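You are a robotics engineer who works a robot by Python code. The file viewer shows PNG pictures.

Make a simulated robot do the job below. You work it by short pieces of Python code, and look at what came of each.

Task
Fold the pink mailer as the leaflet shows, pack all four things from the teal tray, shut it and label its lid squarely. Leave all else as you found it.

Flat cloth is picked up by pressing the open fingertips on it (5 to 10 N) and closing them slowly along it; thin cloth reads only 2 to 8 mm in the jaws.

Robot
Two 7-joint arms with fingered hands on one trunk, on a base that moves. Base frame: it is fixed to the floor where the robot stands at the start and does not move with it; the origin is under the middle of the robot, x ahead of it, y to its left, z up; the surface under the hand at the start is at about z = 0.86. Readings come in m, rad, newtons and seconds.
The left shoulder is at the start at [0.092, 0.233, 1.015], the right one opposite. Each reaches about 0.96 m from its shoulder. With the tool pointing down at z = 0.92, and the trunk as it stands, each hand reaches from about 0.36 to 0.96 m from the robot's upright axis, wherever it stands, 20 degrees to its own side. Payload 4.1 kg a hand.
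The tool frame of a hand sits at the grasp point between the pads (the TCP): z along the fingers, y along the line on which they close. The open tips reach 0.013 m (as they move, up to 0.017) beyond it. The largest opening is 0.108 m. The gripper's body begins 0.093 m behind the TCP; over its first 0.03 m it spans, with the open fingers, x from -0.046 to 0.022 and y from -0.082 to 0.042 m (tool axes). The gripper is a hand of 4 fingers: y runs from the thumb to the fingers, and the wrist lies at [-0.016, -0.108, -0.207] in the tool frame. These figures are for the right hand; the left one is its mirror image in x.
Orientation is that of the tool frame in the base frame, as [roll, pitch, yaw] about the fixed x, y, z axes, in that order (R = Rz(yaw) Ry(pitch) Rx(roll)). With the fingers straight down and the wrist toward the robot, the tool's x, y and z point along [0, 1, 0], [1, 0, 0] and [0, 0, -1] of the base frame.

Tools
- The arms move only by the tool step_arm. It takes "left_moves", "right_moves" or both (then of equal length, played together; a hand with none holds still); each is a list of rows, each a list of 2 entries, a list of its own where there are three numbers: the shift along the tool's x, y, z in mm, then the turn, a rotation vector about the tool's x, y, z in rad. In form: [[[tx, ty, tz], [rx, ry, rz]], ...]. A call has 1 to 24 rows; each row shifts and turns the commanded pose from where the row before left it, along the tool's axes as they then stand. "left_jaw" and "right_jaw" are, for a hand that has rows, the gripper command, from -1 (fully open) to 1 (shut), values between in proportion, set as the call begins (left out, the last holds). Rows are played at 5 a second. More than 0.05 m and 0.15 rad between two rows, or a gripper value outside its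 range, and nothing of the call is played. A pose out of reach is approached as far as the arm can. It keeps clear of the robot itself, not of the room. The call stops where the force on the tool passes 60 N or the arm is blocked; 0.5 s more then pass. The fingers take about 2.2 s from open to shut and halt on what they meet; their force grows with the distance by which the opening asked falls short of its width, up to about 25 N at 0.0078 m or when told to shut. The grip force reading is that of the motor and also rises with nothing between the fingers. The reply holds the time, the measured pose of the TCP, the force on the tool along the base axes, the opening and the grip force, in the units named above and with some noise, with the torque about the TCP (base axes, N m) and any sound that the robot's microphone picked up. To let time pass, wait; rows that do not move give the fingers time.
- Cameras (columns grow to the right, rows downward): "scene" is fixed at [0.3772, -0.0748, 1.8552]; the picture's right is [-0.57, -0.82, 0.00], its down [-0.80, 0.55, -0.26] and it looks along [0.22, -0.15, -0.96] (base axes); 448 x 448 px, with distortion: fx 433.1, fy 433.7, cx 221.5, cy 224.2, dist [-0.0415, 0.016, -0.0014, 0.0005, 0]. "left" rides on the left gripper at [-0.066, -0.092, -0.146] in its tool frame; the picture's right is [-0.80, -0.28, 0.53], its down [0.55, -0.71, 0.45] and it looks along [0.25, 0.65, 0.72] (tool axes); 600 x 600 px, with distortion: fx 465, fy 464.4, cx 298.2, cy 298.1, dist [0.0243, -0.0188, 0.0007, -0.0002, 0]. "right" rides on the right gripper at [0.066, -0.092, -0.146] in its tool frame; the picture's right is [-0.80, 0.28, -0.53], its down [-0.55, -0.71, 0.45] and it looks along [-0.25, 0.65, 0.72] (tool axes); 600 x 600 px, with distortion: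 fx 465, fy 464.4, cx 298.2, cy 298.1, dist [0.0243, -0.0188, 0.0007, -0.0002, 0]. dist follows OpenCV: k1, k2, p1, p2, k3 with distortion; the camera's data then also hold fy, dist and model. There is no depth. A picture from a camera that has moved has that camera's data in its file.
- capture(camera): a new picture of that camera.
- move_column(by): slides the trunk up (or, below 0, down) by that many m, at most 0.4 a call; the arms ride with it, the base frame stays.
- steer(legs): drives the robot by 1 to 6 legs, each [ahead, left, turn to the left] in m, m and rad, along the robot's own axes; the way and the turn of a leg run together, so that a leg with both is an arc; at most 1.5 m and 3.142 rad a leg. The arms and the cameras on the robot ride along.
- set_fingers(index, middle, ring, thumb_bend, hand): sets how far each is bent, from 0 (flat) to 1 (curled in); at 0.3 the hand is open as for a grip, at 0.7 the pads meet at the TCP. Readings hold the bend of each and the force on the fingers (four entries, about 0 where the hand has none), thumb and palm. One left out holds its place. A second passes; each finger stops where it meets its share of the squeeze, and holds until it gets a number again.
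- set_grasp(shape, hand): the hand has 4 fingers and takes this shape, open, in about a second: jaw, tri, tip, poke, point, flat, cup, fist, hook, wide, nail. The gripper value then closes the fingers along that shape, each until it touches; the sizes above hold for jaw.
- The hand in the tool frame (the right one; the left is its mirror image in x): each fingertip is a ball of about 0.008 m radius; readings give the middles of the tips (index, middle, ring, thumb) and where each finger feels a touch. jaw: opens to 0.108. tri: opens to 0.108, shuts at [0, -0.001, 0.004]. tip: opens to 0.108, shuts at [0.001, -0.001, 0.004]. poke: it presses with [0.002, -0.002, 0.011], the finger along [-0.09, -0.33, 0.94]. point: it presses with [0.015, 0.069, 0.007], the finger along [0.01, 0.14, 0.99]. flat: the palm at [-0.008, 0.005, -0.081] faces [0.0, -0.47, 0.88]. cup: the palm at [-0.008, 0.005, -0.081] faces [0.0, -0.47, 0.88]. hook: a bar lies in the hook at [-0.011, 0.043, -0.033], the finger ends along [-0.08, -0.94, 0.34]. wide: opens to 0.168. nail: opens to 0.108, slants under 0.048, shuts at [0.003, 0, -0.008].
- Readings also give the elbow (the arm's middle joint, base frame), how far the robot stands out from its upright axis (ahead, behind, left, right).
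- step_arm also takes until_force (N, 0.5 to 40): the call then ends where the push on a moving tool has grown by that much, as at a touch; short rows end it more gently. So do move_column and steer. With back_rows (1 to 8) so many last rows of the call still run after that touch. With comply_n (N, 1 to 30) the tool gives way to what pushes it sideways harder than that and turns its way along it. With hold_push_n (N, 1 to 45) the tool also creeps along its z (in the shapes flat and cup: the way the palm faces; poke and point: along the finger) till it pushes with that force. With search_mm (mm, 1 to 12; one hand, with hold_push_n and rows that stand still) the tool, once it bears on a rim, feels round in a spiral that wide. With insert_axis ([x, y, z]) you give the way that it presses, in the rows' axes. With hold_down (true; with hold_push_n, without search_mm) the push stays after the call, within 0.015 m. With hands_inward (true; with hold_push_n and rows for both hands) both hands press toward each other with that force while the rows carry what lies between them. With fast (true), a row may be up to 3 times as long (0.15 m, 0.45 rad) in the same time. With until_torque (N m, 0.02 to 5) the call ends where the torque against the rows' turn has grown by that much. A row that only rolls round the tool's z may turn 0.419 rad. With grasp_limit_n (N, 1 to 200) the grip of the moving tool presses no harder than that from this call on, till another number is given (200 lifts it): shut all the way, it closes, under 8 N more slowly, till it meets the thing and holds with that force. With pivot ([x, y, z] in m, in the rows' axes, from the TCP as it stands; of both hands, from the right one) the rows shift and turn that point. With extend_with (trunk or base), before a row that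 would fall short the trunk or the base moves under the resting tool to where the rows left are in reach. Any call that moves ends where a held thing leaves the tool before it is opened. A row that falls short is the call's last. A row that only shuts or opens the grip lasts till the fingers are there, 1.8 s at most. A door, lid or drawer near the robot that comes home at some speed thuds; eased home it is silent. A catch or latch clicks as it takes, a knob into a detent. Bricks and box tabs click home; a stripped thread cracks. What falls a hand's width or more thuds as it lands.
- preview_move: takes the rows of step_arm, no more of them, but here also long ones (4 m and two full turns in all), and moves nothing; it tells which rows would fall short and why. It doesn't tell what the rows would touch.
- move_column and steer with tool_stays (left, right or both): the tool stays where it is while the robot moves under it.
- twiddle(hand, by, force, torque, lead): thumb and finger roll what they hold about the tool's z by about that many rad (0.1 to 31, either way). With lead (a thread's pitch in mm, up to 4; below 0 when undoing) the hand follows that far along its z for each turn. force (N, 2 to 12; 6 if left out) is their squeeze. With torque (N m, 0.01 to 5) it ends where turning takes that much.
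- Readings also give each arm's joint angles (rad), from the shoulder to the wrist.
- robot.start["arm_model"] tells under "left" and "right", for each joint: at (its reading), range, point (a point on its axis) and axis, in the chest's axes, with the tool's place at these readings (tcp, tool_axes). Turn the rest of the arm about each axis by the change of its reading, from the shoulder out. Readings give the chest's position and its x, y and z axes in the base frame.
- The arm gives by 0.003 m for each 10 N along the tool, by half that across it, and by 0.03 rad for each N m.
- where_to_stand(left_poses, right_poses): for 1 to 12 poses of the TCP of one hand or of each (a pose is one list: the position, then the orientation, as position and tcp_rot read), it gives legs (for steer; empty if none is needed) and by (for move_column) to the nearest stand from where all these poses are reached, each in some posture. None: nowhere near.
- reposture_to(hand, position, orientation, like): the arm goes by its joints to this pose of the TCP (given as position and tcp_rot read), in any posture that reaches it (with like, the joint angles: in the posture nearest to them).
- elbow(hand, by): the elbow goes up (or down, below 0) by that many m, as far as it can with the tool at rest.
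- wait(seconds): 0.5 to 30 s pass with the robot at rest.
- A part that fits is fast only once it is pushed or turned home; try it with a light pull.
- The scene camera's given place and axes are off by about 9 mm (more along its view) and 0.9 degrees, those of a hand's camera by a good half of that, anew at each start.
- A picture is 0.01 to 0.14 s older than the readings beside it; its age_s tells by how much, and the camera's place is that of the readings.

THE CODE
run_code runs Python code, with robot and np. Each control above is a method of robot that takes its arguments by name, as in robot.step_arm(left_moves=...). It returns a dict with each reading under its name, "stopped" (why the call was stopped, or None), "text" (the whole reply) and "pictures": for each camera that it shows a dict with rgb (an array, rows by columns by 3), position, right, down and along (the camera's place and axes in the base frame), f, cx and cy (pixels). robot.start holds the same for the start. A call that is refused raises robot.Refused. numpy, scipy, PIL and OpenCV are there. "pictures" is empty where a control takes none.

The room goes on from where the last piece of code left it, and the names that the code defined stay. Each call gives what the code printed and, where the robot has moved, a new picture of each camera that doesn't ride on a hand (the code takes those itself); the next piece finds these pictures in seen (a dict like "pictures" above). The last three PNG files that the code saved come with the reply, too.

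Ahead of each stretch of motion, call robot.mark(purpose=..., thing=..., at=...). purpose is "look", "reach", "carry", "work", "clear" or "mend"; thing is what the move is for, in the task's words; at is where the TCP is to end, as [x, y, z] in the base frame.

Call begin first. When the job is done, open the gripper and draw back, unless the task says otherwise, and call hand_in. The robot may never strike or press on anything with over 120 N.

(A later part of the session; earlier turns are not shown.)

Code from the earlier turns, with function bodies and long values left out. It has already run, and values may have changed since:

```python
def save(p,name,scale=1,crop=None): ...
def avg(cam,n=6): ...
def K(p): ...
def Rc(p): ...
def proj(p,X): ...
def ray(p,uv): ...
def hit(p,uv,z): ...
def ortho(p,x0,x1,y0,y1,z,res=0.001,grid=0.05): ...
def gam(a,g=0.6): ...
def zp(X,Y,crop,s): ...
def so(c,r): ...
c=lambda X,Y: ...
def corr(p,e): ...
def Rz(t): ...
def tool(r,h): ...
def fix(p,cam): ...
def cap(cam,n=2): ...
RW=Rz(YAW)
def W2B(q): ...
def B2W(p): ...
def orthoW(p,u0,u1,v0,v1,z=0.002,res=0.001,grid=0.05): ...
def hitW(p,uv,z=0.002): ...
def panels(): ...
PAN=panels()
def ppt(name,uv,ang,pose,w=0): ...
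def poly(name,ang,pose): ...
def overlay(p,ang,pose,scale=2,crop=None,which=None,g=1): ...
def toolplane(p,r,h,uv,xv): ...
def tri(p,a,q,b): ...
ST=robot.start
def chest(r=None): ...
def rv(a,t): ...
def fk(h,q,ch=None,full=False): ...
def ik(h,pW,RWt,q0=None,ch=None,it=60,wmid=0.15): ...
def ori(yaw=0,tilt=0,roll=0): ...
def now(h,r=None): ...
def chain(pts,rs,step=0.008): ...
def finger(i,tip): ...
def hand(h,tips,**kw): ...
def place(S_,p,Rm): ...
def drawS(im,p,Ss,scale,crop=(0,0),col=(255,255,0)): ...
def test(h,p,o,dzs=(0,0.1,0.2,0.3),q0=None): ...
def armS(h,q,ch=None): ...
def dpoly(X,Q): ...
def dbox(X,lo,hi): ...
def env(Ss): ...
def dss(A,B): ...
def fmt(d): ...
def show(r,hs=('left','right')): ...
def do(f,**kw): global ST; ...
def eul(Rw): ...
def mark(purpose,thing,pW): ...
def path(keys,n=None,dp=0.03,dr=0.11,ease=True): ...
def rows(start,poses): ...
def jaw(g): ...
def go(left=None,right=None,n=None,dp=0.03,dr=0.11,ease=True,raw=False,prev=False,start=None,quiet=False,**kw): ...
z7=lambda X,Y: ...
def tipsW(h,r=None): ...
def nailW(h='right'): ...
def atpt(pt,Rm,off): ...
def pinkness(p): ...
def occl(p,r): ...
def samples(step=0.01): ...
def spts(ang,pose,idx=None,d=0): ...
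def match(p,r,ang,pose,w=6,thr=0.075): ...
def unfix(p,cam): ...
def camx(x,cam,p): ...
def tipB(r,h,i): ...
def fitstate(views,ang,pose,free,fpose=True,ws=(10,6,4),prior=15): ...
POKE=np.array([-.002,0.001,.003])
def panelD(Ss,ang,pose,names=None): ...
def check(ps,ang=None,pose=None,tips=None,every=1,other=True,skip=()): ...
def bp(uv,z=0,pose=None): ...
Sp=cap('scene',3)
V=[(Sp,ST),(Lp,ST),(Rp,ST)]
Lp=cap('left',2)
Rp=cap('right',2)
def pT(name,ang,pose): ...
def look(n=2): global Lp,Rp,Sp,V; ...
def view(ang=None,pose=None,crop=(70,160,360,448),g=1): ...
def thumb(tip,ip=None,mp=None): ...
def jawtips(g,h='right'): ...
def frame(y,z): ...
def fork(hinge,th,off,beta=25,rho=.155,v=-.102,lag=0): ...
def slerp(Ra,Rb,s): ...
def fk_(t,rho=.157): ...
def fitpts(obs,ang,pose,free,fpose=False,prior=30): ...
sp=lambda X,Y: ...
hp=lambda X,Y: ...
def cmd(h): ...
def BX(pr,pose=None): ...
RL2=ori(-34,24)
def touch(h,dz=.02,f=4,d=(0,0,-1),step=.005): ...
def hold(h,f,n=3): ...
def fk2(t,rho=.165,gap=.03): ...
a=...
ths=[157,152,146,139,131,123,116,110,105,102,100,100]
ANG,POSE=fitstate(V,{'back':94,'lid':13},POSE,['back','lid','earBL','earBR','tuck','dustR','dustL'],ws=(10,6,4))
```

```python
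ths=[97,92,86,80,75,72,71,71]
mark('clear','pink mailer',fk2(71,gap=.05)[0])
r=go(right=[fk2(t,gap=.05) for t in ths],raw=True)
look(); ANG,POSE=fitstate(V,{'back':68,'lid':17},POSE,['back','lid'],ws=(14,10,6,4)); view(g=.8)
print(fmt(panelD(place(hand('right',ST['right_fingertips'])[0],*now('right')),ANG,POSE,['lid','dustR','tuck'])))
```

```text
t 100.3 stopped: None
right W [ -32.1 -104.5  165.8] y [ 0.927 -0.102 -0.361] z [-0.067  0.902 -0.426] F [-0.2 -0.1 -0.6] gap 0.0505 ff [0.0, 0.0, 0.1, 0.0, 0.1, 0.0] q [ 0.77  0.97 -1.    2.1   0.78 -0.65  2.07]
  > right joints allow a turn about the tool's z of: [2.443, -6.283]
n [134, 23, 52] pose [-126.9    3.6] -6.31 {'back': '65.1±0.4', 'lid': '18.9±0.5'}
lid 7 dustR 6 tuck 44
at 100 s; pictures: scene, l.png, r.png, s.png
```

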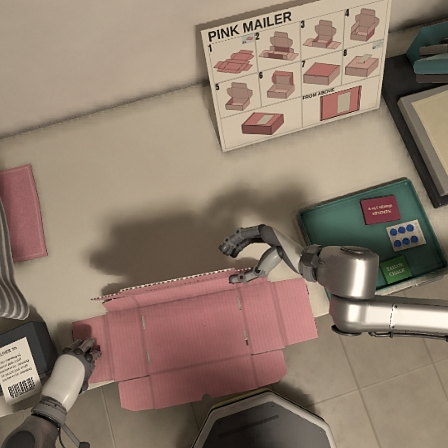

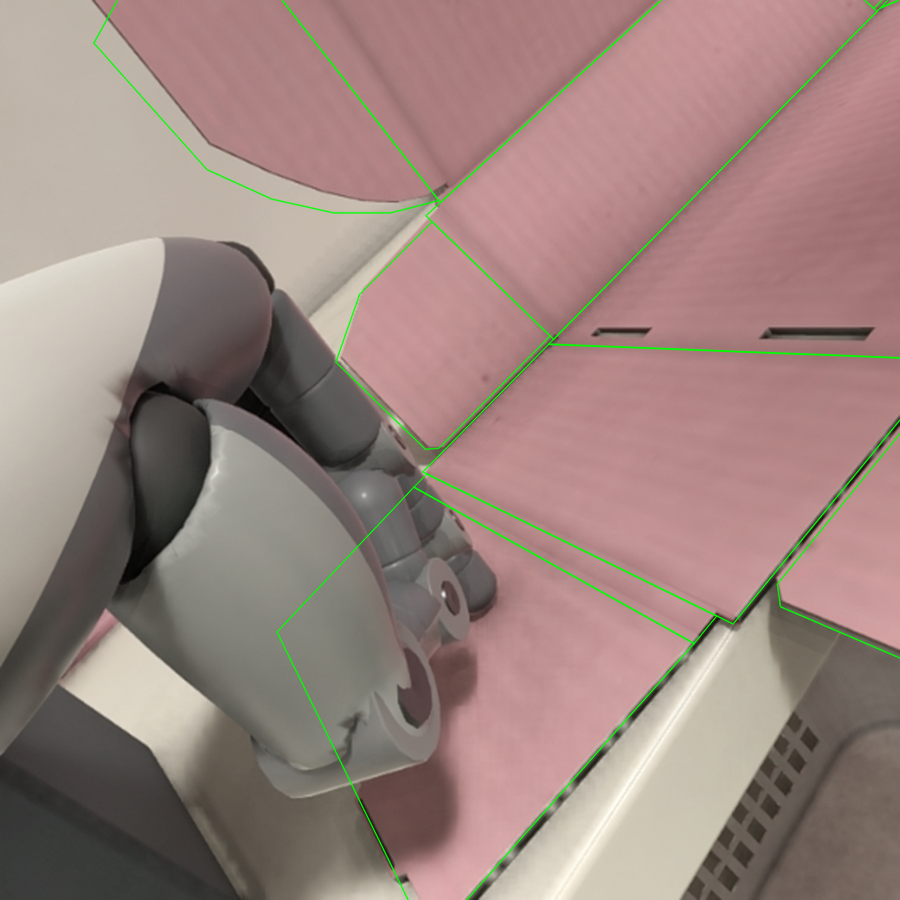

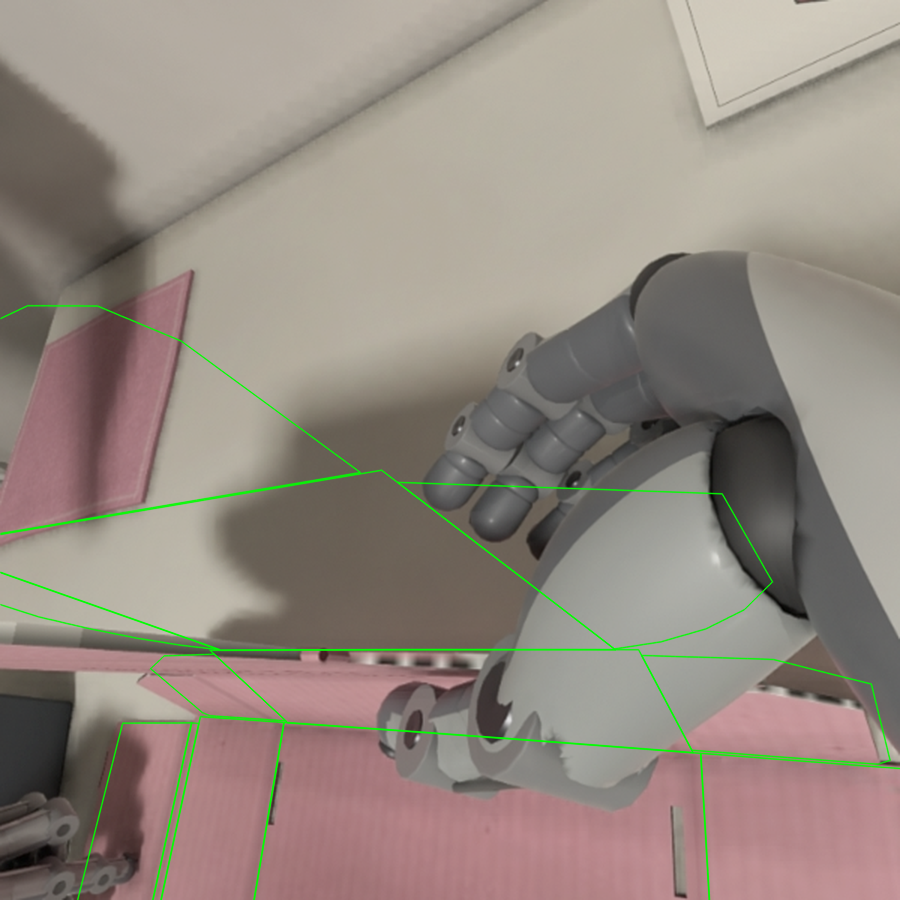

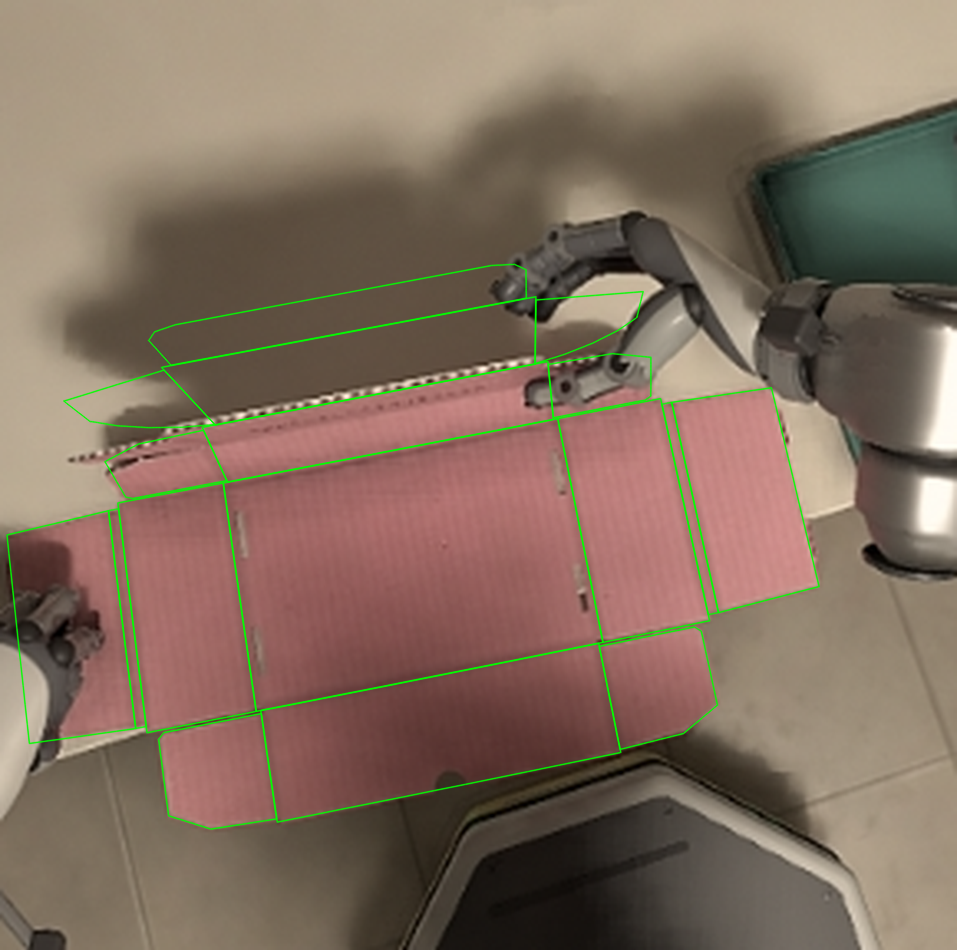

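```python
a,_=fitpts([(Lp,'dustL',(.2114,.169),hp(210,143)),(Lp,'earBL',(.1297,.183),hp(338,355)),(Rp,'lid',(.2925,-.1055),hp(322,660)),(Sp,'dustL',(.2629,.169),sp(68,460))],{'back':75,'lid':19},POSE,['back','lid'])
ANG,POSE=fitstate(V,a,POSE,['back','lid'],ws=(4,))
Hh=hand('right',ST['right_fingertips']); print(fmt(panelD(place(Hh[0][Hh[1]==3],*now('right')),ANG,POSE,['lid','dustR','tuck'])))
```

```text
res [-1.4 -0.6 -0.3  0.1  3.2 -0.  -0.1  0.3] pose [-126.9    3.6] -6.31 {'back': np.float64(76.8), 'lid': np.float64(17.8)}
n [143, 32, 50] pose [-127.1    3.6] -6.34 {'back': '75.4±0.8', 'lid': '19.5±1.2'}
lid 2 dustR -10 tuck 25
at 100 s; pictures: none, as the robot has not moved
```

```python
ANG={'back':76,'lid':18.5}
POKER=np.array([.002,.001,.003]); TPOKE={'right':np.array([[.002,.001,.003],[-.0094,-.004,-.0496],[-.027,-.007,-.0598],[.006,-.003,-.0446]])}; TPOKE['left']=TPOKE['right']*[-1,1,1]
def pushpose(h,tips,panel,uv,ang,Rm,pose=None,parts=(0,),ref=0,gap=0.,side=-1,also=()):
    "pose that puts finger `ref` over flat point uv of the panel, just touching its outer (side=-1) face"
    pose=POSE if pose is None else pose; Hs,tg=hand(h,tips); Hs=Hs[np.isin(tg,parts)]
    T=pT(panel,ang,pose); n=T[:3,2]*side; w=-.001; Qs=[np.array([ppt(pn,q,ang,pose,w) for q in PAN[pn][3]]) for pn in (panel,)+tuple(also)]; c=ppt(panel,uv,ang,pose,w)
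    for d in np.arange(.06,.004,-.0005):
        p=c+n*d-Rm@tips[ref]; Ss=place(Hs,p,Rm)
        if min((dpoly(Ss[:,:3],Q)-Ss[:,3]).min() for Q in Qs)<=.001+gap: break
    return p,Rm
yw=lambda: np.degrees(POSE[2])
RLh=ori(-72,20); hl=bp((.022,.052))
KL=[atpt((-.112,.215,.035),RL2,POKE),atpt((-.11,.13,.05),ori(-55,22),POKE),atpt(hl+[0,0,.018],RLh,POKE)]
ths=[0,10,22,36,50,65,80,95,108,120,130,136,139]
def fw(t,gap=0): return pushpose('right',TPOKE['right'],'front',(-.128,-.04),dict(ANG,front=t),ori(50-t*.12,80-t*.38),gap=gap)
arc=[fw(t) for t in ths]
check({'right':arc,'left':[atpt(hl+[0,0,.01],RLh,POKE)]*len(arc)},[dict(ANG,front=t) for t in ths],POSE,tips=TPOKE)
p,Rm=now('right'); F0=fw(0,.006); bu=Rz(POSE[2])[:,0]
K1=[(p-Rm[:,2]*.095-Rm[:,1]*.008,Rm)]
K2=[(np.array([-.16,-.21,.16]),slerp(Rm,F0[1],.45)),(F0[0]-bu*.065+[0,-.045,.03],slerp(Rm,F0[1],.93)),(F0[0]-bu*.035+[0,-.015,-.004],F0[1]),F0]
check({'right':path([now('right')]+K1,4)},ANG,POSE)
ps={'right':path(K1+K2,22),'left':path([now('left')]+KL,22)}; check(ps,ANG,POSE,tips=TPOKE,every=2)
print(robot.preview_move(right_moves=rows(now('right'),K1+K2+arc[::2]))['text'])
```

```text
0  | L [-98  55  12] e0 m0.73 cloth 49 table 2 [idx:base -0] | R [-259  -26  -43] e0 m0.27  [idx:front 2] [mid:front -10] [rng:earFR -6] [body:earFR -7] | LR 168
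1  | L [-98  55  12] e0 m0.73 cloth 49 table 2 [idx:base -0] | R [-265  -25  -27] e0 m0.29  [idx:front 2] [mid:front -9] [rng:front -12] [body:earFR -2] | LR 169
2  | L [-98  55  12] e0 m0.73 cloth 49 table 2 [idx:base -0] | R [-267  -25   -8] e0 m0.32  [idx:front 2] [mid:front -8] [rng:front -10] [body:earFR 7] | LR 167
3  | L [-98  55  12] e0 m0.73 cloth 49 table 2 [idx:base -0] | R [-264  -25   13] e0 m0.37  [idx:front 1] [mid:front -4] [rng:front -10] | LR 161
4  | L [-98  55  12] e0 m0.73 cloth 49 table 2 [idx:base -0] | R [-257  -26   29] e0 m0.44  [idx:front 2] [mid:front -0] [rng:front -7] | LR 152
5  | L [-98  55  12] e0 m0.73 cloth 49 table 2 [idx:base -0] | R [-244  -27   43] e0 m0.53  [idx:front 2] [mid:front 3] [rng:front -2] | LR 139
6  | L [-98  55  12] e0 m0.74 cloth 49 table 2 [idx:base -0] | R [-228  -29   52] e0 m0.44  [idx:front 2] [mid:front 6] [rng:front 2] | LR 124
7  | L [-98  55  12] e0 m0.74 cloth 49 table 2 [idx:base -0] | R [-213  -31   56] e0 m0.37  [idx:front 2] [mid:front 10] [rng:front 8] | LR 110
8  | L [-98  55  12] e0 m0.74 cloth 49 table 2 [idx:base -0] | R [-201  -32   56] e0 m0.32  [idx:front 2] [mid:front 14] [rng:front 13] | LR 98
9  | L [-98  55  12] e0 m0.74 cloth 49 table 2 [idx:base -0] | R [-191  -33   54] e0 m0.30 table 45 [idx:front 2] | LR 88
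10  | L [-98  55  12] e0 m0.74 cloth 49 table 2 [idx:base -0] [thb:front 13] | R [-182  -34   50] e0 m0.29 table 40 [idx:front 2] | LR 80
11  | L [-98  55  12] e0 m0.74 cloth 49 table 2 [idx:base -0] [thb:front 7] | R [-178  -34   47] e0 m0.29 table 37 [idx:front 2] | LR 76
12  | L [-98  55  12] e0 m0.74 cloth 49 table 2 [idx:base -0] [thb:front 5] | R [-175  -34   46] e0 m0.29 table 36 [idx:front 2] | LR 74
0  | L [-108  221   12] table 1 [idx:innerL -1] | R [ -32 -122  175] e0 m0.41  [thb:dustR -6] | LR 329
1  | L [-108  221   12] table 1 [idx:innerL -1] | R [ -33 -147  187] e0 m0.39  [thb:dustR -3] | LR 356
2  | L [-108  221   12] table 1 [idx:innerL -1] | R [ -33 -172  200] e0 m0.38  [thb:dustR 11] | LR 357
3  | L [-108  221   12] table 1 [idx:innerL -1] | R [ -33 -189  209] e0 m0.38  | LR 357
0  | L [-109  221   19] e0 m0.53 table 9 [idx:innerL 7] | R [ -42 -194  208] e0 m0.34  | LR 357
2  | L [-112  219   34] e0 m0.48 table 24 | R [ -65 -201  204] e0 m0.28  | LR 357
4  | L [-113  214   41] e0 m0.46 table 30 | R [ -93 -207  194] e0 m0.22  | LR 358
6  | L [-112  200   46] e0 m0.45 table 35 | R [-126 -210  179] e0 m0.20  | LR 358
8  | L [-112  178   49] e0 m0.46 table 39 | R [-162 -210  159] e0 m0.21  | LR 358
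10  | L [-111  153   52] e0 m0.48 table 41 | R [-209 -193  127] e0 m0.27  | LR 327
12  | L [-109  130   52] e0 m0.51 table 42 | R [-261 -156   83] e0 m0.39  | LR 291
14  | L [-107  110   49] e0 m0.54 table 38 | R [-302 -112   35] e0 m0.58  | LR 269
16  | L [-105   91   41] e0 m0.59 table 31 | R [-322  -74   -7] e0 m0.55  | LR 255
18  | L [-102   74   32] e0 m0.64 table 22 | R [-310  -46  -45] e0 m0.49  | LR 231
20  | L [-99  61  24] e0 m0.69 table 14 [idx:base 12] | R [-276  -30  -53] e0 m0.46  [mid:front 1] [rng:front 7] [body:earFR 13] | LR 192
21  | L [-98  55  20] e0 m0.71 cloth 48 table 10 [idx:base 8] | R [-259  -26  -49] e0 m0.46  [idx:front 8] [mid:front -4] [rng:earFR 1] [body:earFR -2] | LR 172
every row is in reach
right fingertips at the last pose, as now bent (base frame): [[0.405, -0.046, 0.917], [0.41, -0.064, 0.917], [0.413, -0.082, 0.92], [0.351, -0.074, 0.888]]
at 100 s; pictures: scene
```

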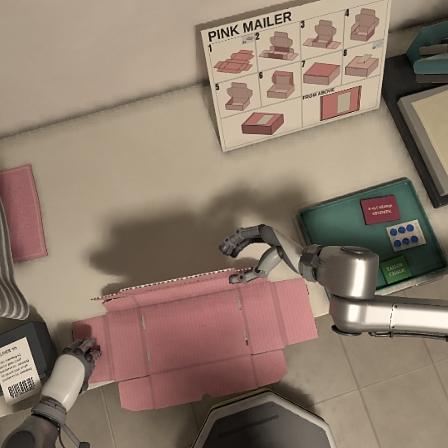

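```python
def fw(t,gap=0): return pushpose('right',TPOKE['right'],'front',(-.128-.006*max(0,1-t/40),-.025-.02*t/140),dict(ANG,front=t),ori(22+t*.1,66-t*.28),gap=gap)
arc=[fw(t) for t in ths]; hl=bp((.025,.052))
check({'right':arc,'left':[atpt(hl+[0,0,.01],RLh,POKE)]*len(arc)},[dict(ANG,front=t) for t in ths],POSE,tips=TPOKE)
F0=fw(0,.005)
K2=[(np.array([-.16,-.2,.16]),slerp(Rm,F0[1],.42)),(F0[0]-bu*.045+[0,-.06,.06],slerp(Rm,F0[1],.9)),(F0[0]-bu*.022+[0,-.008,.006],F0[1]),F0]
ps={'right':path(K1+K2,22),'left':path([now('left')]+KL,22)}; check(ps,ANG,POSE,tips=TPOKE,every=2); print(max(np.linalg.norm(a[1]) for a in rows(K1[0],ps['right'])),max(np.linalg.norm(a[0]) for a in rows(K1[0],ps['right'])))
print(robot.preview_move(right_moves=rows(now('right'),K1+K2+arc[::2]))['text'])
```

```text
0  | L [-95  55  12] e0 m0.74 cloth 46 table 2 [idx:base -0] | R [-265  -10  -42] e0 m0.84  [idx:front 1] [mid:front -9] [rng:front -9] | LR 168
1  | L [-95  55  12] e0 m0.74 cloth 46 table 2 [idx:base -0] | R [-270  -10  -25] e0 m0.83  [idx:front 2] [mid:front -4] [rng:front -8] | LR 169
2  | L [-95  55  12] e0 m0.74 cloth 46 table 2 [idx:base -0] | R [-270  -12   -7] e0 m0.72  [idx:front 1] [mid:front -2] [rng:front -5] | LR 167
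3  | L [-95  55  12] e0 m0.74 cloth 46 table 2 [idx:base -0] | R [-266  -15   12] e0 m0.62  [idx:front 2] [mid:front 2] [rng:front -1] | LR 161
4  | L [-95  55  12] e0 m0.74 cloth 46 table 2 [idx:base -0] | R [-258  -18   28] e0 m0.52  [idx:front 2] [mid:front 4] [rng:front 2] | LR 151
5  | L [-95  55  12] e0 m0.74 cloth 46 table 2 [idx:base -0] | R [-246  -21   43] e0 m0.43  [idx:front 2] [mid:front 8] [rng:front 6] | LR 137
6  | L [-95  55  12] e0 m0.74 cloth 46 table 2 [idx:base -0] | R [-230  -25   52] e0 m0.36  [idx:front 2] [mid:front 9] [rng:front 8] | LR 122
7  | L [-95  55  12] e0 m0.75 cloth 46 table 2 [idx:base -0] | R [-214  -29   56] e0 m0.32  [idx:front 2] [mid:front 11] [rng:front 11] | LR 108
8  | L [-95  55  12] e0 m0.75 cloth 46 table 2 [idx:base -0] | R [-202  -32   56] e0 m0.29  [idx:front 2] [mid:front 15] | LR 98
9  | L [-95  55  12] e0 m0.75 cloth 46 table 2 [idx:base -0] | R [-191  -35   54] e0 m0.28 table 45 [idx:front 2] | LR 90
10  | L [-95  55  12] e0 m0.75 cloth 46 table 2 [idx:base -0] | R [-183  -37   50] e0 m0.28 table 40 [idx:front 2] | LR 84
11  | L [-95  55  12] e0 m0.75 cloth 46 table 2 [idx:base -0] [thb:front 10] | R [-178  -39   47] e0 m0.28 table 37 [idx:front 2] | LR 80
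12  | L [-95  55  12] e0 m0.75 cloth 46 table 2 [idx:base -0] [thb:front 8] | R [-176  -39   46] e0 m0.28 table 36 [idx:front 2] | LR 79
0  | L [-109  221   19] e0 m0.53 table 9 [idx:innerL 7] | R [ -43 -192  208] e0 m0.34  | LR 357
2  | L [-112  219   34] e0 m0.48 table 24 | R [ -67 -196  202] e0 m0.25  | LR 357
4  | L [-113  214   41] e0 m0.46 table 30 | R [ -97 -199  191] e0 m0.16  | LR 358
6  | L [-112  200   46] e0 m0.45 table 35 | R [-132 -200  175] e0 m0.08  | LR 358
8  | L [-112  178   49] e0 m0.46 table 39 | R [-169 -199  155] e0 m0.05  | LR 352
10  | L [-111  153   52] e0 m0.48 table 41 | R [-216 -180  125] e0 m0.08  | LR 316
12  | L [-109  130   52] e0 m0.51 table 42 | R [-264 -142   86] e0 m0.22  | LR 280
14  | L [-107  110   49] e0 m0.54 table 38 | R [-298 -100   46] e0 m0.41  | LR 256
16  | L [-105   91   41] e0 m0.59 table 31 | R [-310  -64    9] e0 m0.59  | LR 236
18  | L [-102   74   32] e0 m0.64 table 22 | R [-300  -31  -27] e0 m0.75  | LR 210
20  | L [-99  61  24] e0 m0.69 table 14 [idx:base 12] | R [-281  -13  -47] e0 m0.75  [mid:front 5] [rng:front 3] | LR 187
21  | L [-98  55  20] e0 m0.71 cloth 48 table 10 [idx:base 8] | R [-265  -10  -50] e0 m0.74  [idx:front 7] [mid:front -9] [rng:front -3] | LR 171
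0.11153750400649998 36.50537190606336
every row is in reach
right fingertips at the last pose, as now bent (base frame): [[0.402, -0.05, 0.917], [0.408, -0.067, 0.917], [0.412, -0.085, 0.92], [0.35, -0.08, 0.888]]
at 100 s; pictures: scene
```

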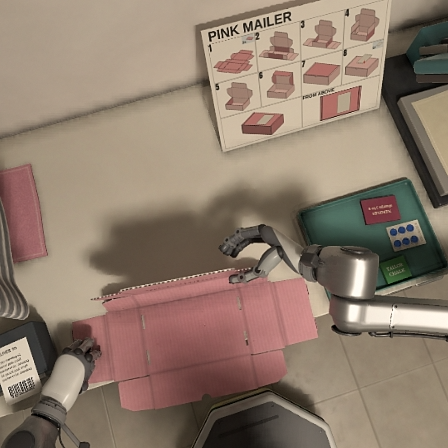

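```python
def fw(t,gap=0): return pushpose('right',TPOKE['right'],'front',(-.127-.010*max(0,1-t/45),-.028-.017*t/140),dict(ANG,front=t),ori(24+t*.09,70-t*.31),gap=gap,parts=(0,1,2))
F0=fw(0,.005); print(F0[0])
K2=[(np.array([-.16,-.17,.13]),slerp(Rm,F0[1],.3)),(F0[0]-bu*.04+[0,-.055,.06],slerp(Rm,F0[1],.88)),(F0[0]-bu*.02+[0,-.008,.008],F0[1]),F0]
ps={'right':path(K1+K2,20),'left':path([now('left')]+KL,20)}; check(ps,ANG,POSE,tips=TPOKE,every=2)
```

```text
[-0.2684 -0.0122 -0.0589]
0  | L [-109  221   20] e0 m0.52 table 10 [idx:innerL 8] | R [ -48 -189  200] e0 m0.33  | LR 357
2  | L [-113  218   36] e0 m0.47 table 26 | R [ -85 -185  179] e0 m0.22  [idx:dustR 13] | LR 357
4  | L [-113  211   42] e0 m0.46 table 32 | R [-128 -178  152] e0 m0.14  | LR 358
6  | L [-112  193   47] e0 m0.45 table 37 | R [-170 -167  123] e0 m0.10  | LR 333
8  | L [-111  167   51] e0 m0.47 table 40 | R [-216 -150   95] e0 m0.14  | LR 300
10  | L [-110  140   52] e0 m0.50 table 42 | R [-260 -126   67] e0 m0.27  | LR 274
12  | L [-108  117   51] e0 m0.53 table 40 | R [-293  -98   39] e0 m0.43  | LR 257
14  | L [-105   95   43] e0 m0.58 table 33 | R [-308  -69    9] e0 m0.59  | LR 240
16  | L [-102   76   34] e0 m0.63 table 23 | R [-302  -38  -28] e0 m0.61  | LR 216
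18  | L [-99  61  24] e0 m0.69 table 14 [idx:base 12] | R [-284  -16  -54] e0 m0.62  [mid:front 11] [rng:front 12] | LR 193
19  | L [-98  55  20] e0 m0.71 cloth 48 table 10 [idx:base 8] | R [-268  -12  -59] e0 m0.61  [mid:front 2] [rng:front 9] | LR 178
at 100 s; pictures: none, as the robot has not moved
```

```python
TJ=jawtips(.05)
def fw(t,gap=0): return pushpose('right',TJ,'front',(-.127-.003*max(0,1-t/45),-.045-.012*t/140),dict(ANG,front=t),ori(30+t*.03,60-t*.23),gap=gap,parts=(3,),ref=3)
arc=[fw(t) for t in ths]; TP={'right':TJ,'left':TPOKE['left']}
check({'right':arc,'left':[atpt(hl+[0,0,.01],RLh,POKE)]*len(arc)},[dict(ANG,front=t) for t in ths],POSE,tips=TP)
F0=fw(0,.006)
K1=[(p-Rm[:,2]*.10-Rm[:,1]*.006,Rm)]
K2=[(np.array([-.17,-.2,.16]),slerp(Rm,F0[1],.3)),(F0[0]-bu*.04+[0,-.05,.055],slerp(Rm,F0[1],.88)),(F0[0]-bu*.03+[0,-.015,.012],F0[1]),F0]
ps={'right':path(K1+K2,20),'left':path([now('left')]+KL,20)}; check(ps,ANG,POSE,tips=TP,every=1); print(max(np.linalg.norm(a[1]) for a in rows(K1[0],ps['right'])),max(np.linalg.norm(a[0]) for a in rows(K1[0],ps['right'])))
print(robot.preview_move(right_moves=rows(now('right'),K1+K2+arc[::2]))['text'])
```

```text
0  | L [-95  55  12] e0 m0.74 cloth 46 table 2 [idx:base -0] | R [-251  -18    8] e0 m0.68 table 48 [thb:front 2] | LR 126
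1  | L [-95  55  12] e0 m0.74 cloth 46 table 2 [idx:base -0] | R [-252  -17   21] e0 m0.61  [thb:front 2] | LR 124
2  | L [-95  55  12] e0 m0.74 cloth 46 table 2 [idx:base -0] | R [-249  -18   36] e0 m0.54  [thb:front 2] | LR 120
3  | L [-95  55  12] e0 m0.74 cloth 46 table 2 [idx:base -0] | R [-242  -19   50] e0 m0.46  [thb:front 2] | LR 111
4  | L [-95  55  12] e0 m0.74 cloth 46 table 2 [idx:base -0] | R [-233  -20   61] e0 m0.40  [thb:front 2] | LR 102
5  | L [-95  55  12] e0 m0.74 cloth 46 table 2 [idx:base -0] | R [-222  -21   69] e0 m0.34  [thb:front 2] | LR 92
6  | L [-95  55  12] e0 m0.74 cloth 46 table 2 [idx:base -0] | R [-209  -23   75] e0 m0.30  [thb:front 2] | LR 80
7  | L [-95  55  12] e0 m0.75 cloth 46 table 2 [idx:base -0] | R [-195  -25   76] e0 m0.28  [thb:front 2] | LR 69
8  | L [-95  55  12] e0 m0.75 cloth 46 table 2 [idx:base -0] | R [-183  -27   75] e0 m0.28  [thb:front 2] | LR 60
9  | L [-95  55  12] e0 m0.75 cloth 46 table 2 [idx:base -0] | R [-172  -28   71] e0 m0.28 table 45 [thb:front 2] | LR 52
10  | L [-95  55  12] e0 m0.75 cloth 46 table 2 [idx:base -0] | R [-163  -29   67] e0 m0.29 table 40 [thb:front 2] | LR 46
11  | L [-95  55  12] e0 m0.75 cloth 46 table 2 [idx:base -0] [thb:front 10] | R [-158  -30   63] e0 m0.30 table 37 [thb:front 2] | LR 43
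12  | L [-95  55  12] e0 m0.75 cloth 46 table 2 [idx:base -0] [thb:front 8] | R [-156  -30   61] e0 m0.30 table 35 [thb:front 2] | LR 42
0  | L [-109  221   20] e0 m0.52 table 10 [idx:innerL 8] | R [ -48 -196  206] e0 m0.33  | LR 357
1  | L [-111  220   29] e0 m0.50 table 18 | R [ -67 -197  200] e0 m0.27  | LR 357
2  | L [-113  218   36] e0 m0.47 table 26 | R [ -89 -198  193] e0 m0.21  [idx:dustR 15] | LR 357
3  | L [-113  216   39] e0 m0.46 table 29 | R [-112 -199  185] e0 m0.15  | LR 358
4  | L [-113  211   42] e0 m0.46 table 32 | R [-135 -200  176] e0 m0.10  | LR 358
5  | L [-112  203   45] e0 m0.45 table 34 | R [-157 -200  167] e0 m0.06  | LR 358
6  | L [-112  193   47] e0 m0.45 table 37 | R [-177 -200  156] e0 m0.03  | LR 358
7  | L [-112  181   49] e0 m0.46 table 39 | R [-196 -194  146] e2 m0.02  | LR 347
8  | L [-111  167   51] e0 m0.47 table 40 | R [-216 -183  135] e5 m0.02  | LR 325
9  | L [-111  153   52] e0 m0.48 table 41 | R [-235 -168  124] e0 m0.02  | LR 299
10  | L [-110  140   52] e0 m0.50 table 42 | R [-252 -149  113] e0 m0.06  | LR 274
11  | L [-109  128   52] e0 m0.51 table 42 | R [-267 -128  101] e0 m0.11  | LR 250
12  | L [-108  117   51] e0 m0.53 table 40 | R [-279 -107   88] e0 m0.19  | LR 229
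13  | L [-107  106   47] e0 m0.55 table 37 | R [-286  -88   75] e0 m0.28  | LR 211
14  | L [-105   95   43] e0 m0.58 table 33 | R [-290  -70   61] e0 m0.36  | LR 196
15  | L [-104   85   38] e0 m0.61 table 28 | R [-290  -55   45] e0 m0.45  | LR 184
16  | L [-102   76   34] e0 m0.63 table 23 | R [-286  -40   25] e0 m0.55  [thb:front 11] | LR 172
17  | L [-101   68   29] e0 m0.66 table 18 | R [-280  -29   11] e0 m0.62  | LR 160
18  | L [-99  61  24] e0 m0.69 table 14 [idx:base 12] | R [-267  -22    3] e0 m0.66  | LR 144
19  | L [-98  55  20] e0 m0.71 cloth 48 table 10 [idx:base 8] | R [-251  -18   -1] e0 m0.70 table 43 [thb:front 8] | LR 126
0.11680609787164367 28.06177579911863
every row is in reach
right fingertips at the last pose, as now bent (base frame): [[0.424, -0.048, 0.933], [0.429, -0.065, 0.933], [0.433, -0.084, 0.936], [0.371, -0.076, 0.903]]
at 100 s; pictures: scene
```

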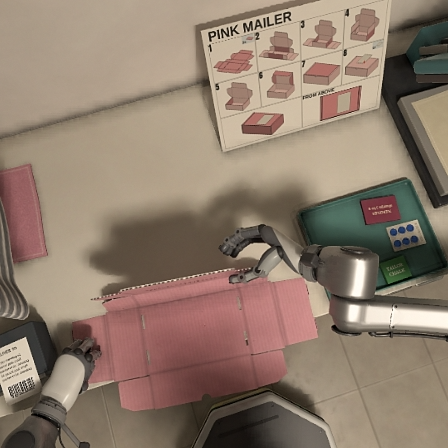

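```python
K2=[(np.array([-.10,-.195,.165]),slerp(Rm,F0[1],.14)),(np.array([-.21,-.13,.095]),slerp(Rm,F0[1],.5)),(F0[0]-bu*.037+[0,-.04,.045],slerp(Rm,F0[1],.9)),(F0[0]-bu*.028+[0,-.012,.008],F0[1]),F0]
KL[-1]=atpt(hl+[0,0,.016],RLh,POKE)
ps={'right':path(K1+K2,20),'left':path([now('left')]+KL,20)}; check(ps,ANG,POSE,tips=TP,every=2)
mark('clear','pink mailer',K1[0][0]); r=go(right=K1,n=6)
mark('reach','pink mailer',F0[0]); r=go(KL,K2,n=20,start={'left':cmd('left')}); print(tipsW('left')[0],tipsW('right')[3])
touch('left',.015,8); r=hold('left',18,3); show(r,('left',)); print(tipsW('left')[0])
look(); ANG,POSE=fitstate(V,ANG,POSE,['back','lid','front'],ws=(6,4)); view(g=.8)
```

```text
0  | L [-109  221   20] e0 m0.52 table 10 [idx:innerL 8] | R [ -45 -195  202] e0 m0.34  | LR 357
2  | L [-113  218   36] e0 m0.47 table 26 | R [ -78 -195  180] e0 m0.26  | LR 357
4  | L [-113  211   42] e0 m0.46 table 32 | R [-115 -193  155] e0 m0.18  | LR 358
6  | L [-112  192   47] e0 m0.45 table 37 | R [-156 -173  129] e0 m0.12  | LR 333
8  | L [-111  166   51] e0 m0.47 table 40 | R [-196 -142  104] e0 m0.11  | LR 276
10  | L [-110  139   52] e0 m0.50 table 42 | R [-231 -115   84] e0 m0.17  | LR 232
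12  | L [-108  116   50] e0 m0.53 table 40 | R [-265  -90   70] e0 m0.26  | LR 207
14  | L [-104   95   42] e0 m0.58 table 32 | R [-285  -66   55] e0 m0.39  | LR 190
16  | L [-100   76   32] e0 m0.64 table 22 | R [-285  -40   26] e0 m0.54  [thb:front 10] | LR 172
18  | L [-97  61  23] e0 m0.70 cloth 49 table 12 [idx:base 10] | R [-268  -21    2] e0 m0.66  | LR 147
19  | L [-95  55  18] e0 m0.72 cloth 45 table 8 [idx:base 6] | R [-251  -18   -1] e0 m0.70 table 43 [thb:front 8] | LR 128
t 102.0 stopped: None
right W [ -33.5 -193.   211.7] y [ 0.928 -0.104 -0.358] z [-0.062  0.903 -0.424] F [ 0.5 -0.7  0.3] gap 0.0505 ff [0.0, 0.0, 0.0, 0.0, 0.1, 0.1] q [ 0.83  1.25 -1.01  2.15  1.09 -0.5   1.9 ]
  > right joints allow a turn about the tool's z of: [2.443, -6.283]
t 107.2 stopped: None
left W [-95.9  60.5  12.6] y [ 0.298 -0.895  0.333] z [ 0.095 -0.319 -0.943] F [-0.   0.4  2.7] gap 0.0 ff [2.9, 0.0, 0.1, 0.1, 0.0, 0.0] q [ 1.01  1.07 -1.69  1.81 -0.06  0.15  1.15]
right W [-251.7  -19.2   -2.2] y [0.439 0.252 0.862] z [ 0.747  0.431 -0.507] F [ 0.2 -0.   0. ] gap 0.0505 ff [0.0, 0.0, 0.0, 0.0, 0.0, 0.0] q [-0.04  0.5  -1.07  1.83 -1.87 -0.64  2.1 ]
  > left joints allow a turn about the tool's z of: [4.887, -2.793]
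  > right joints allow a turn about the tool's z of: [1.396, -4.887]
[-0.0981  0.0584  0.0098] [-0.2626 -0.0287 -0.0323]
t 109.3 stopped: None
left W [-93.7  59.8  11.7] y [ 0.295 -0.893  0.34 ] z [ 0.101 -0.324 -0.941] F [-0.1 -1.4 16.4] gap 0.0 ff [16.1, 0.1, 0.0, 0.0, 0.0, 0.0] q [ 1.01  1.06 -1.68  1.8  -0.05  0.15  1.14]
  > left joints allow a turn about the tool's z of: [4.887, -2.793]
[-0.0965  0.0585  0.0094]
n [106, 54, 124] pose [-127.9    5.1] -6.04 {'back': '75.4±0.9', 'lid': '18.3±1.2', 'front': '-3.3±0.3'}
at 109 s; pictures: scene, l.png, r.png, s.png
```

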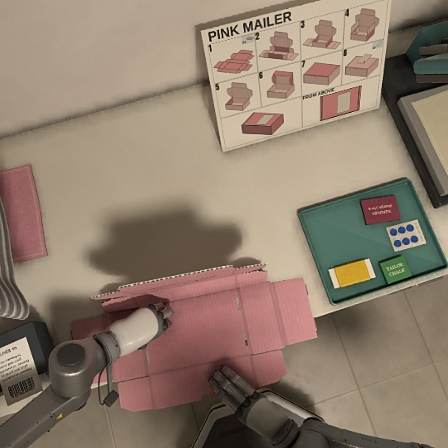

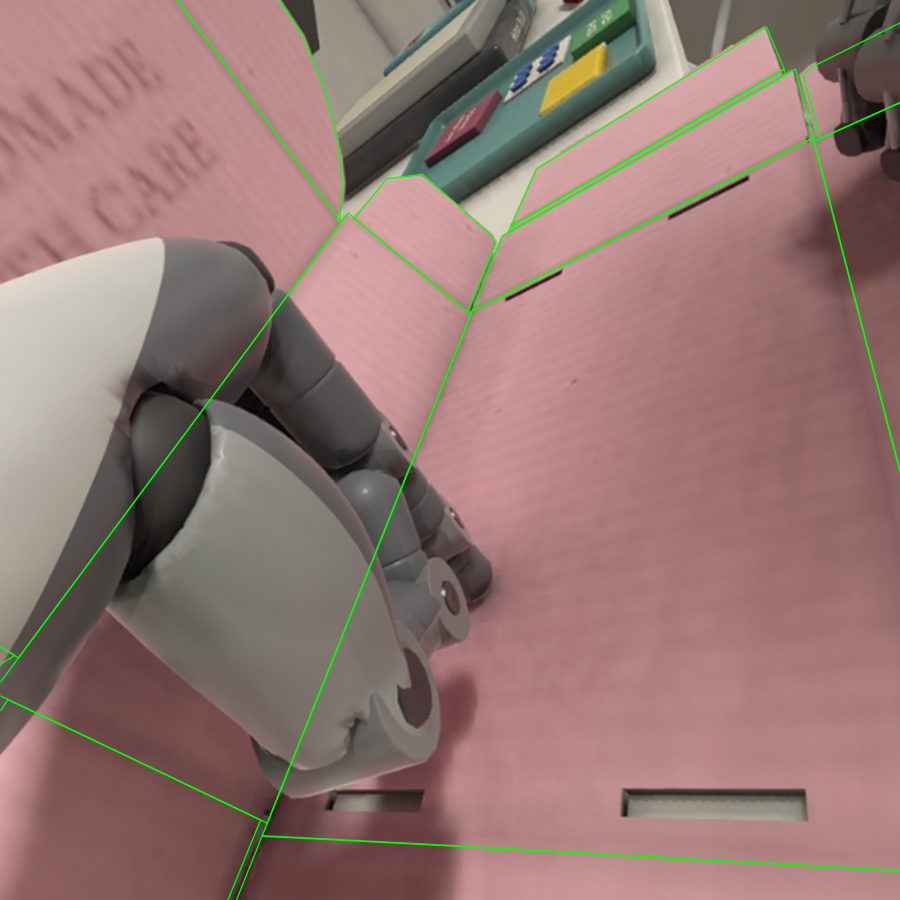

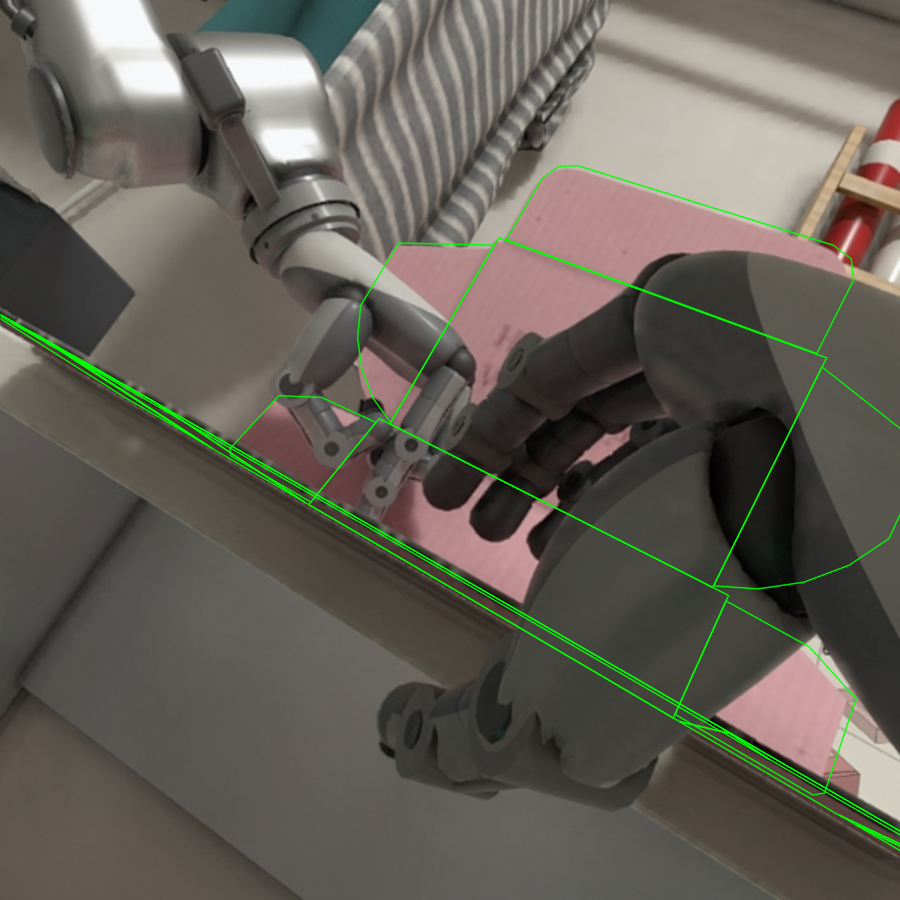

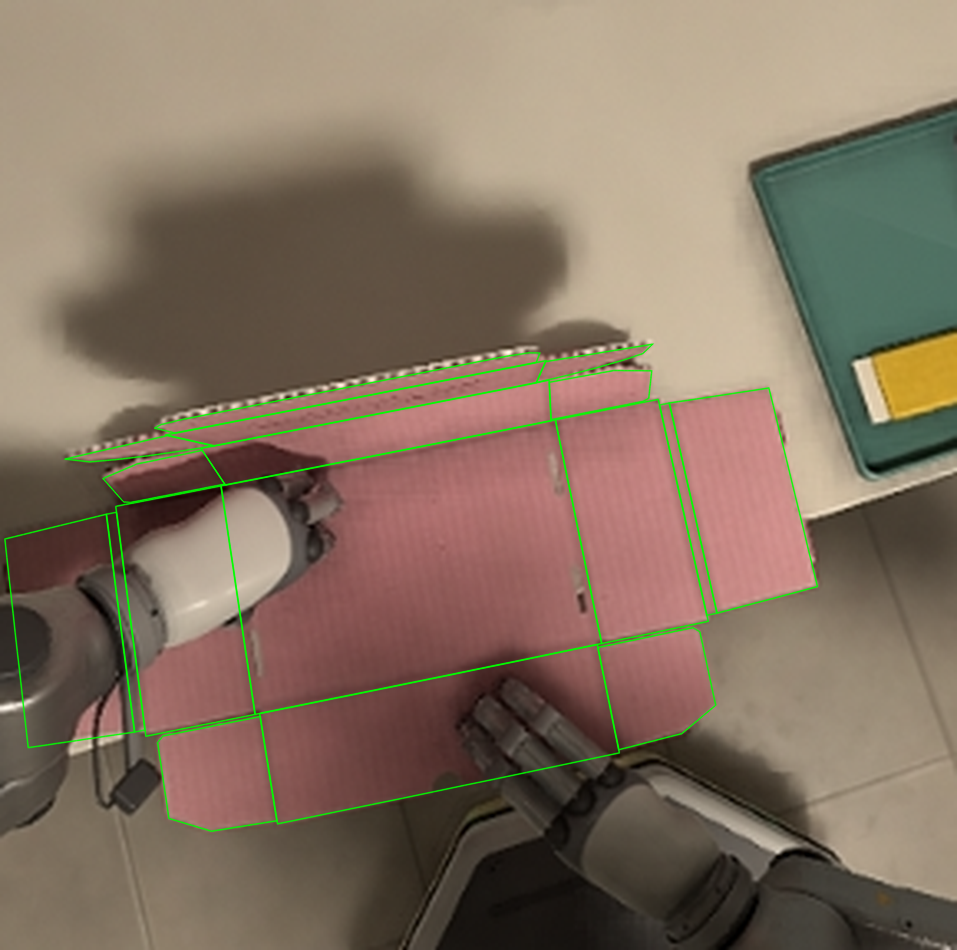

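```python
ANG={'back':75.5,'lid':18.3}
ths=[0,5,12,21,32,44,57,70,83,95,106,116,124,130,134,136,136]
arc=[fw(t) for t in ths]; mark('work','pink mailer',arc[-1][0])
r=go(right=arc,raw=True); show(r,('left',))
look(); a,POSE=fitstate(V,dict(ANG,front=136),POSE,['front','earFL','earFR'],ws=(10,6,4)); view(a,g=.8)
```

```text
t 113.2 stopped: None
right W [-158.4  -29.4   64.7] y [0.726 0.491 0.482] z [ 0.397  0.273 -0.876] F [-2.9  0.5  2.9] gap 0.0477 ff [0.1, 0.0, 0.1, 0.1, 3.6, 0.0] q [ 0.33  0.5  -1.08  2.23 -0.29 -1.03  0.89]
  > right joints allow a turn about the tool's z of: [1.222, -3.316]
t 113.2 stopped: None
left W [-92.3  56.3  11.7] y [ 0.293 -0.893  0.343] z [ 0.104 -0.326 -0.94 ] F [ 5.4 -5.4 19.2] gap 0.0 ff [20.0, 0.1, 0.0, 0.0, 0.0, 0.0] q [ 1.    1.06 -1.67  1.8  -0.05  0.15  1.14]
  > right joints allow a turn about the tool's z of: [1.222, -3.316]
n [129, 76, 60] pose [-121.5    1.7] -3.53 {'front': '127.2±2.7', 'earFL': '-3.2±1.5', 'earFR': '-3.1±1.1'}
at 113 s; pictures: scene, l.png, r.png, s.png
```

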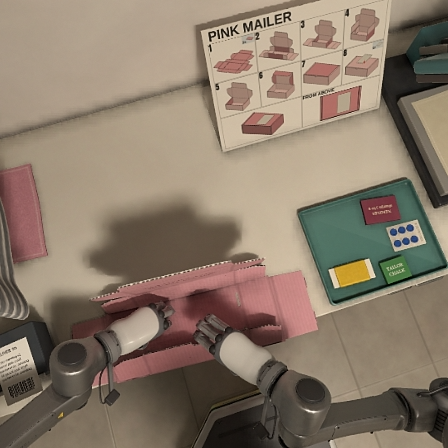

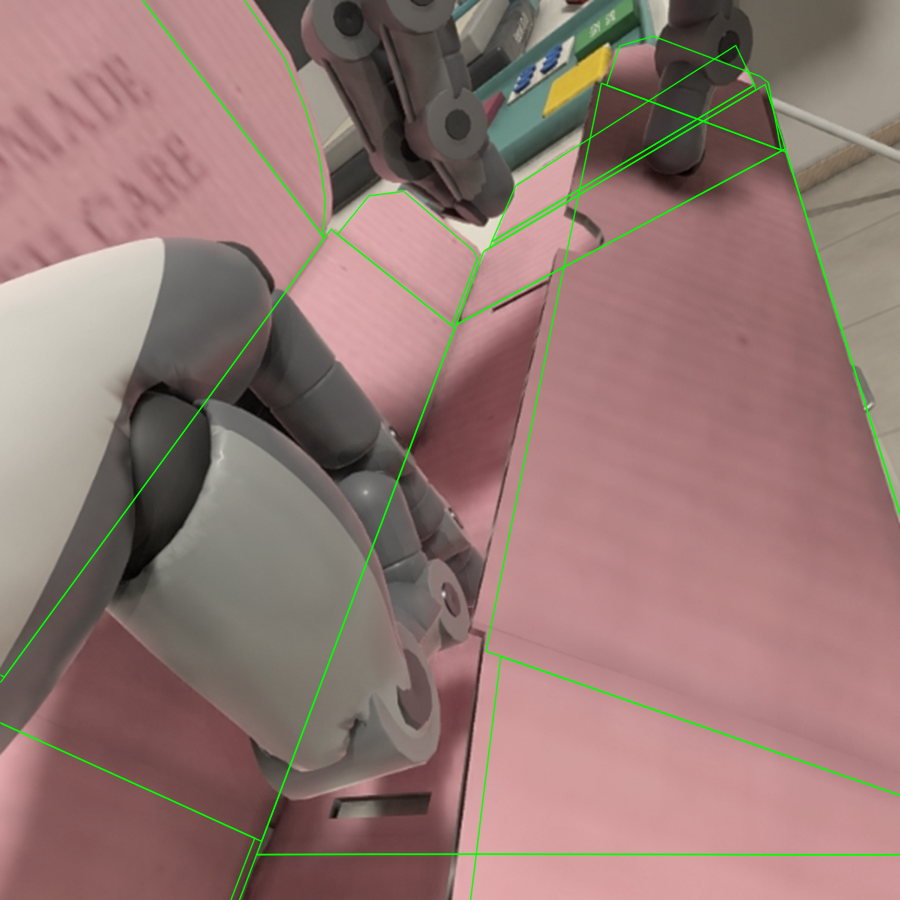

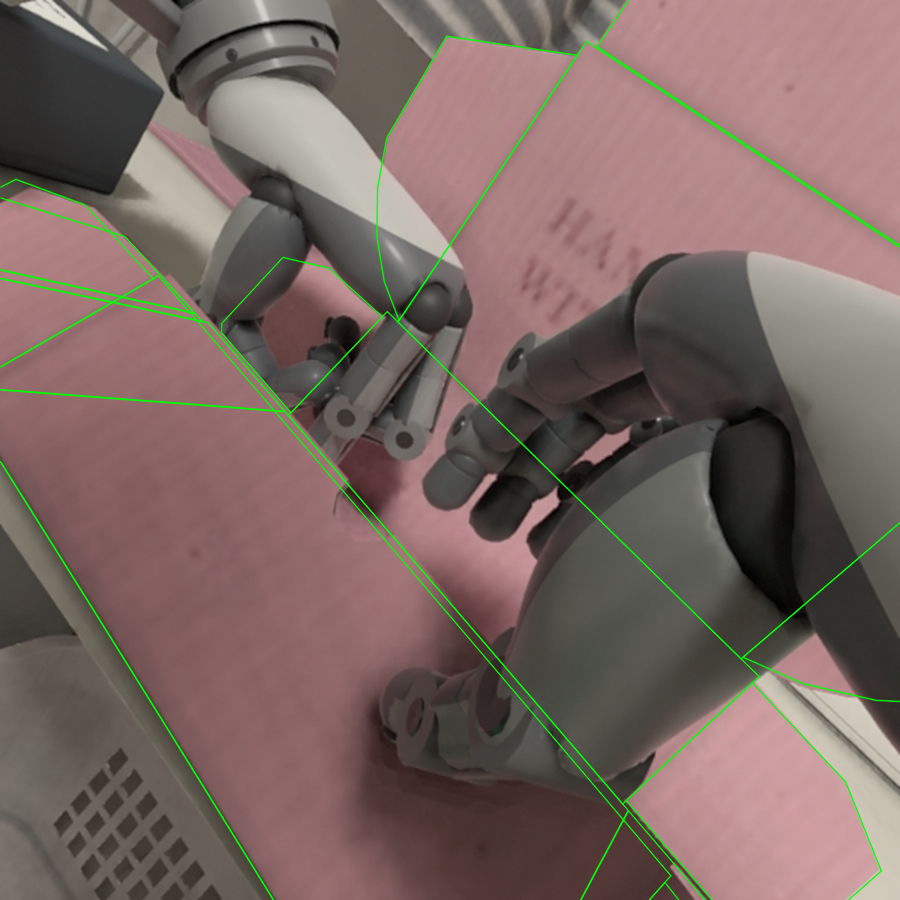

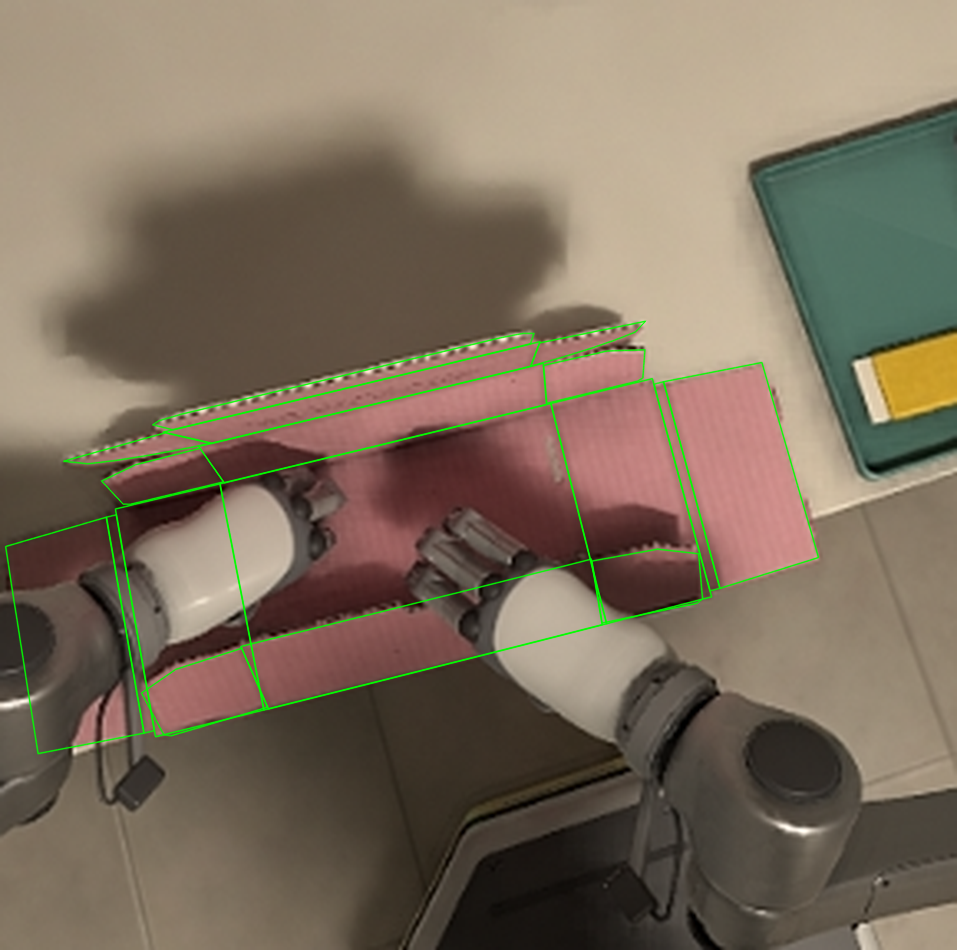

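```python
arc=[fw(t) for t in(132,136,139,141,141)]
r=go(right=arc,raw=True,start={'right':cmd('right')})
look(); a,POSE=fitstate(V,dict(ANG,front=139),POSE,['front'],ws=(8,5,4)); save(overlay(Lp,a,POSE,1.5,g=.8),'l0.png')
arc=[fw(t) for t in(138,131,122,111,100,89,79,70,64,61,60)]
mark('clear','pink mailer',arc[-1][0])
r=go(right=arc,raw=True,start={'right':cmd('right')})
look(); ANG,POSE=fitstate(V,dict(ANG,front=76),POSE,['front','back','lid'],ws=(12,8,5,4)); save(overlay(Rp,ANG,POSE,1.5,g=.8),'r.png'); save(overlay(Sp,ANG,POSE,3.3,(70,160,360,448)),'s.png')
```

```text
t 114.7 stopped: None
right W [-150.6  -32.9   61.9] y [0.733 0.504 0.458] z [ 0.379  0.258 -0.889] F [-3.5  1.   4.1] gap 0.0496 ff [0.0, 0.0, 0.1, 0.1, 4.9, 0.0] q [ 0.36  0.52 -1.08  2.22 -0.23 -1.04  0.87]
  > right joints allow a turn about the tool's z of: [1.222, -3.491]
n [122, 79, 58] pose [-122.7    1.9] -3.52 {'front': '132.9±1.6'}
t 117.8 stopped: None
right W [-217.8  -29.2   62.9] y [0.586 0.366 0.723] z [ 0.616  0.378 -0.691] F [-0.4  0.4 -0.4] gap 0.05 ff [0.1, 0.0, 0.0, 0.0, 0.0, 0.0] q [-0.04  0.44 -1.02  2.15 -0.9  -0.62  1.07]
  > right joints allow a turn about the tool's z of: [0.873, -3.142]
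n [104, 46, 81] pose [-126.3    1.5] -3.17 {'front': '76.7±0.5', 'back': '71.2±0.9', 'lid': '23.2±1.2'}
at 118 s; pictures: scene, l0.png, r.png, s.png
```

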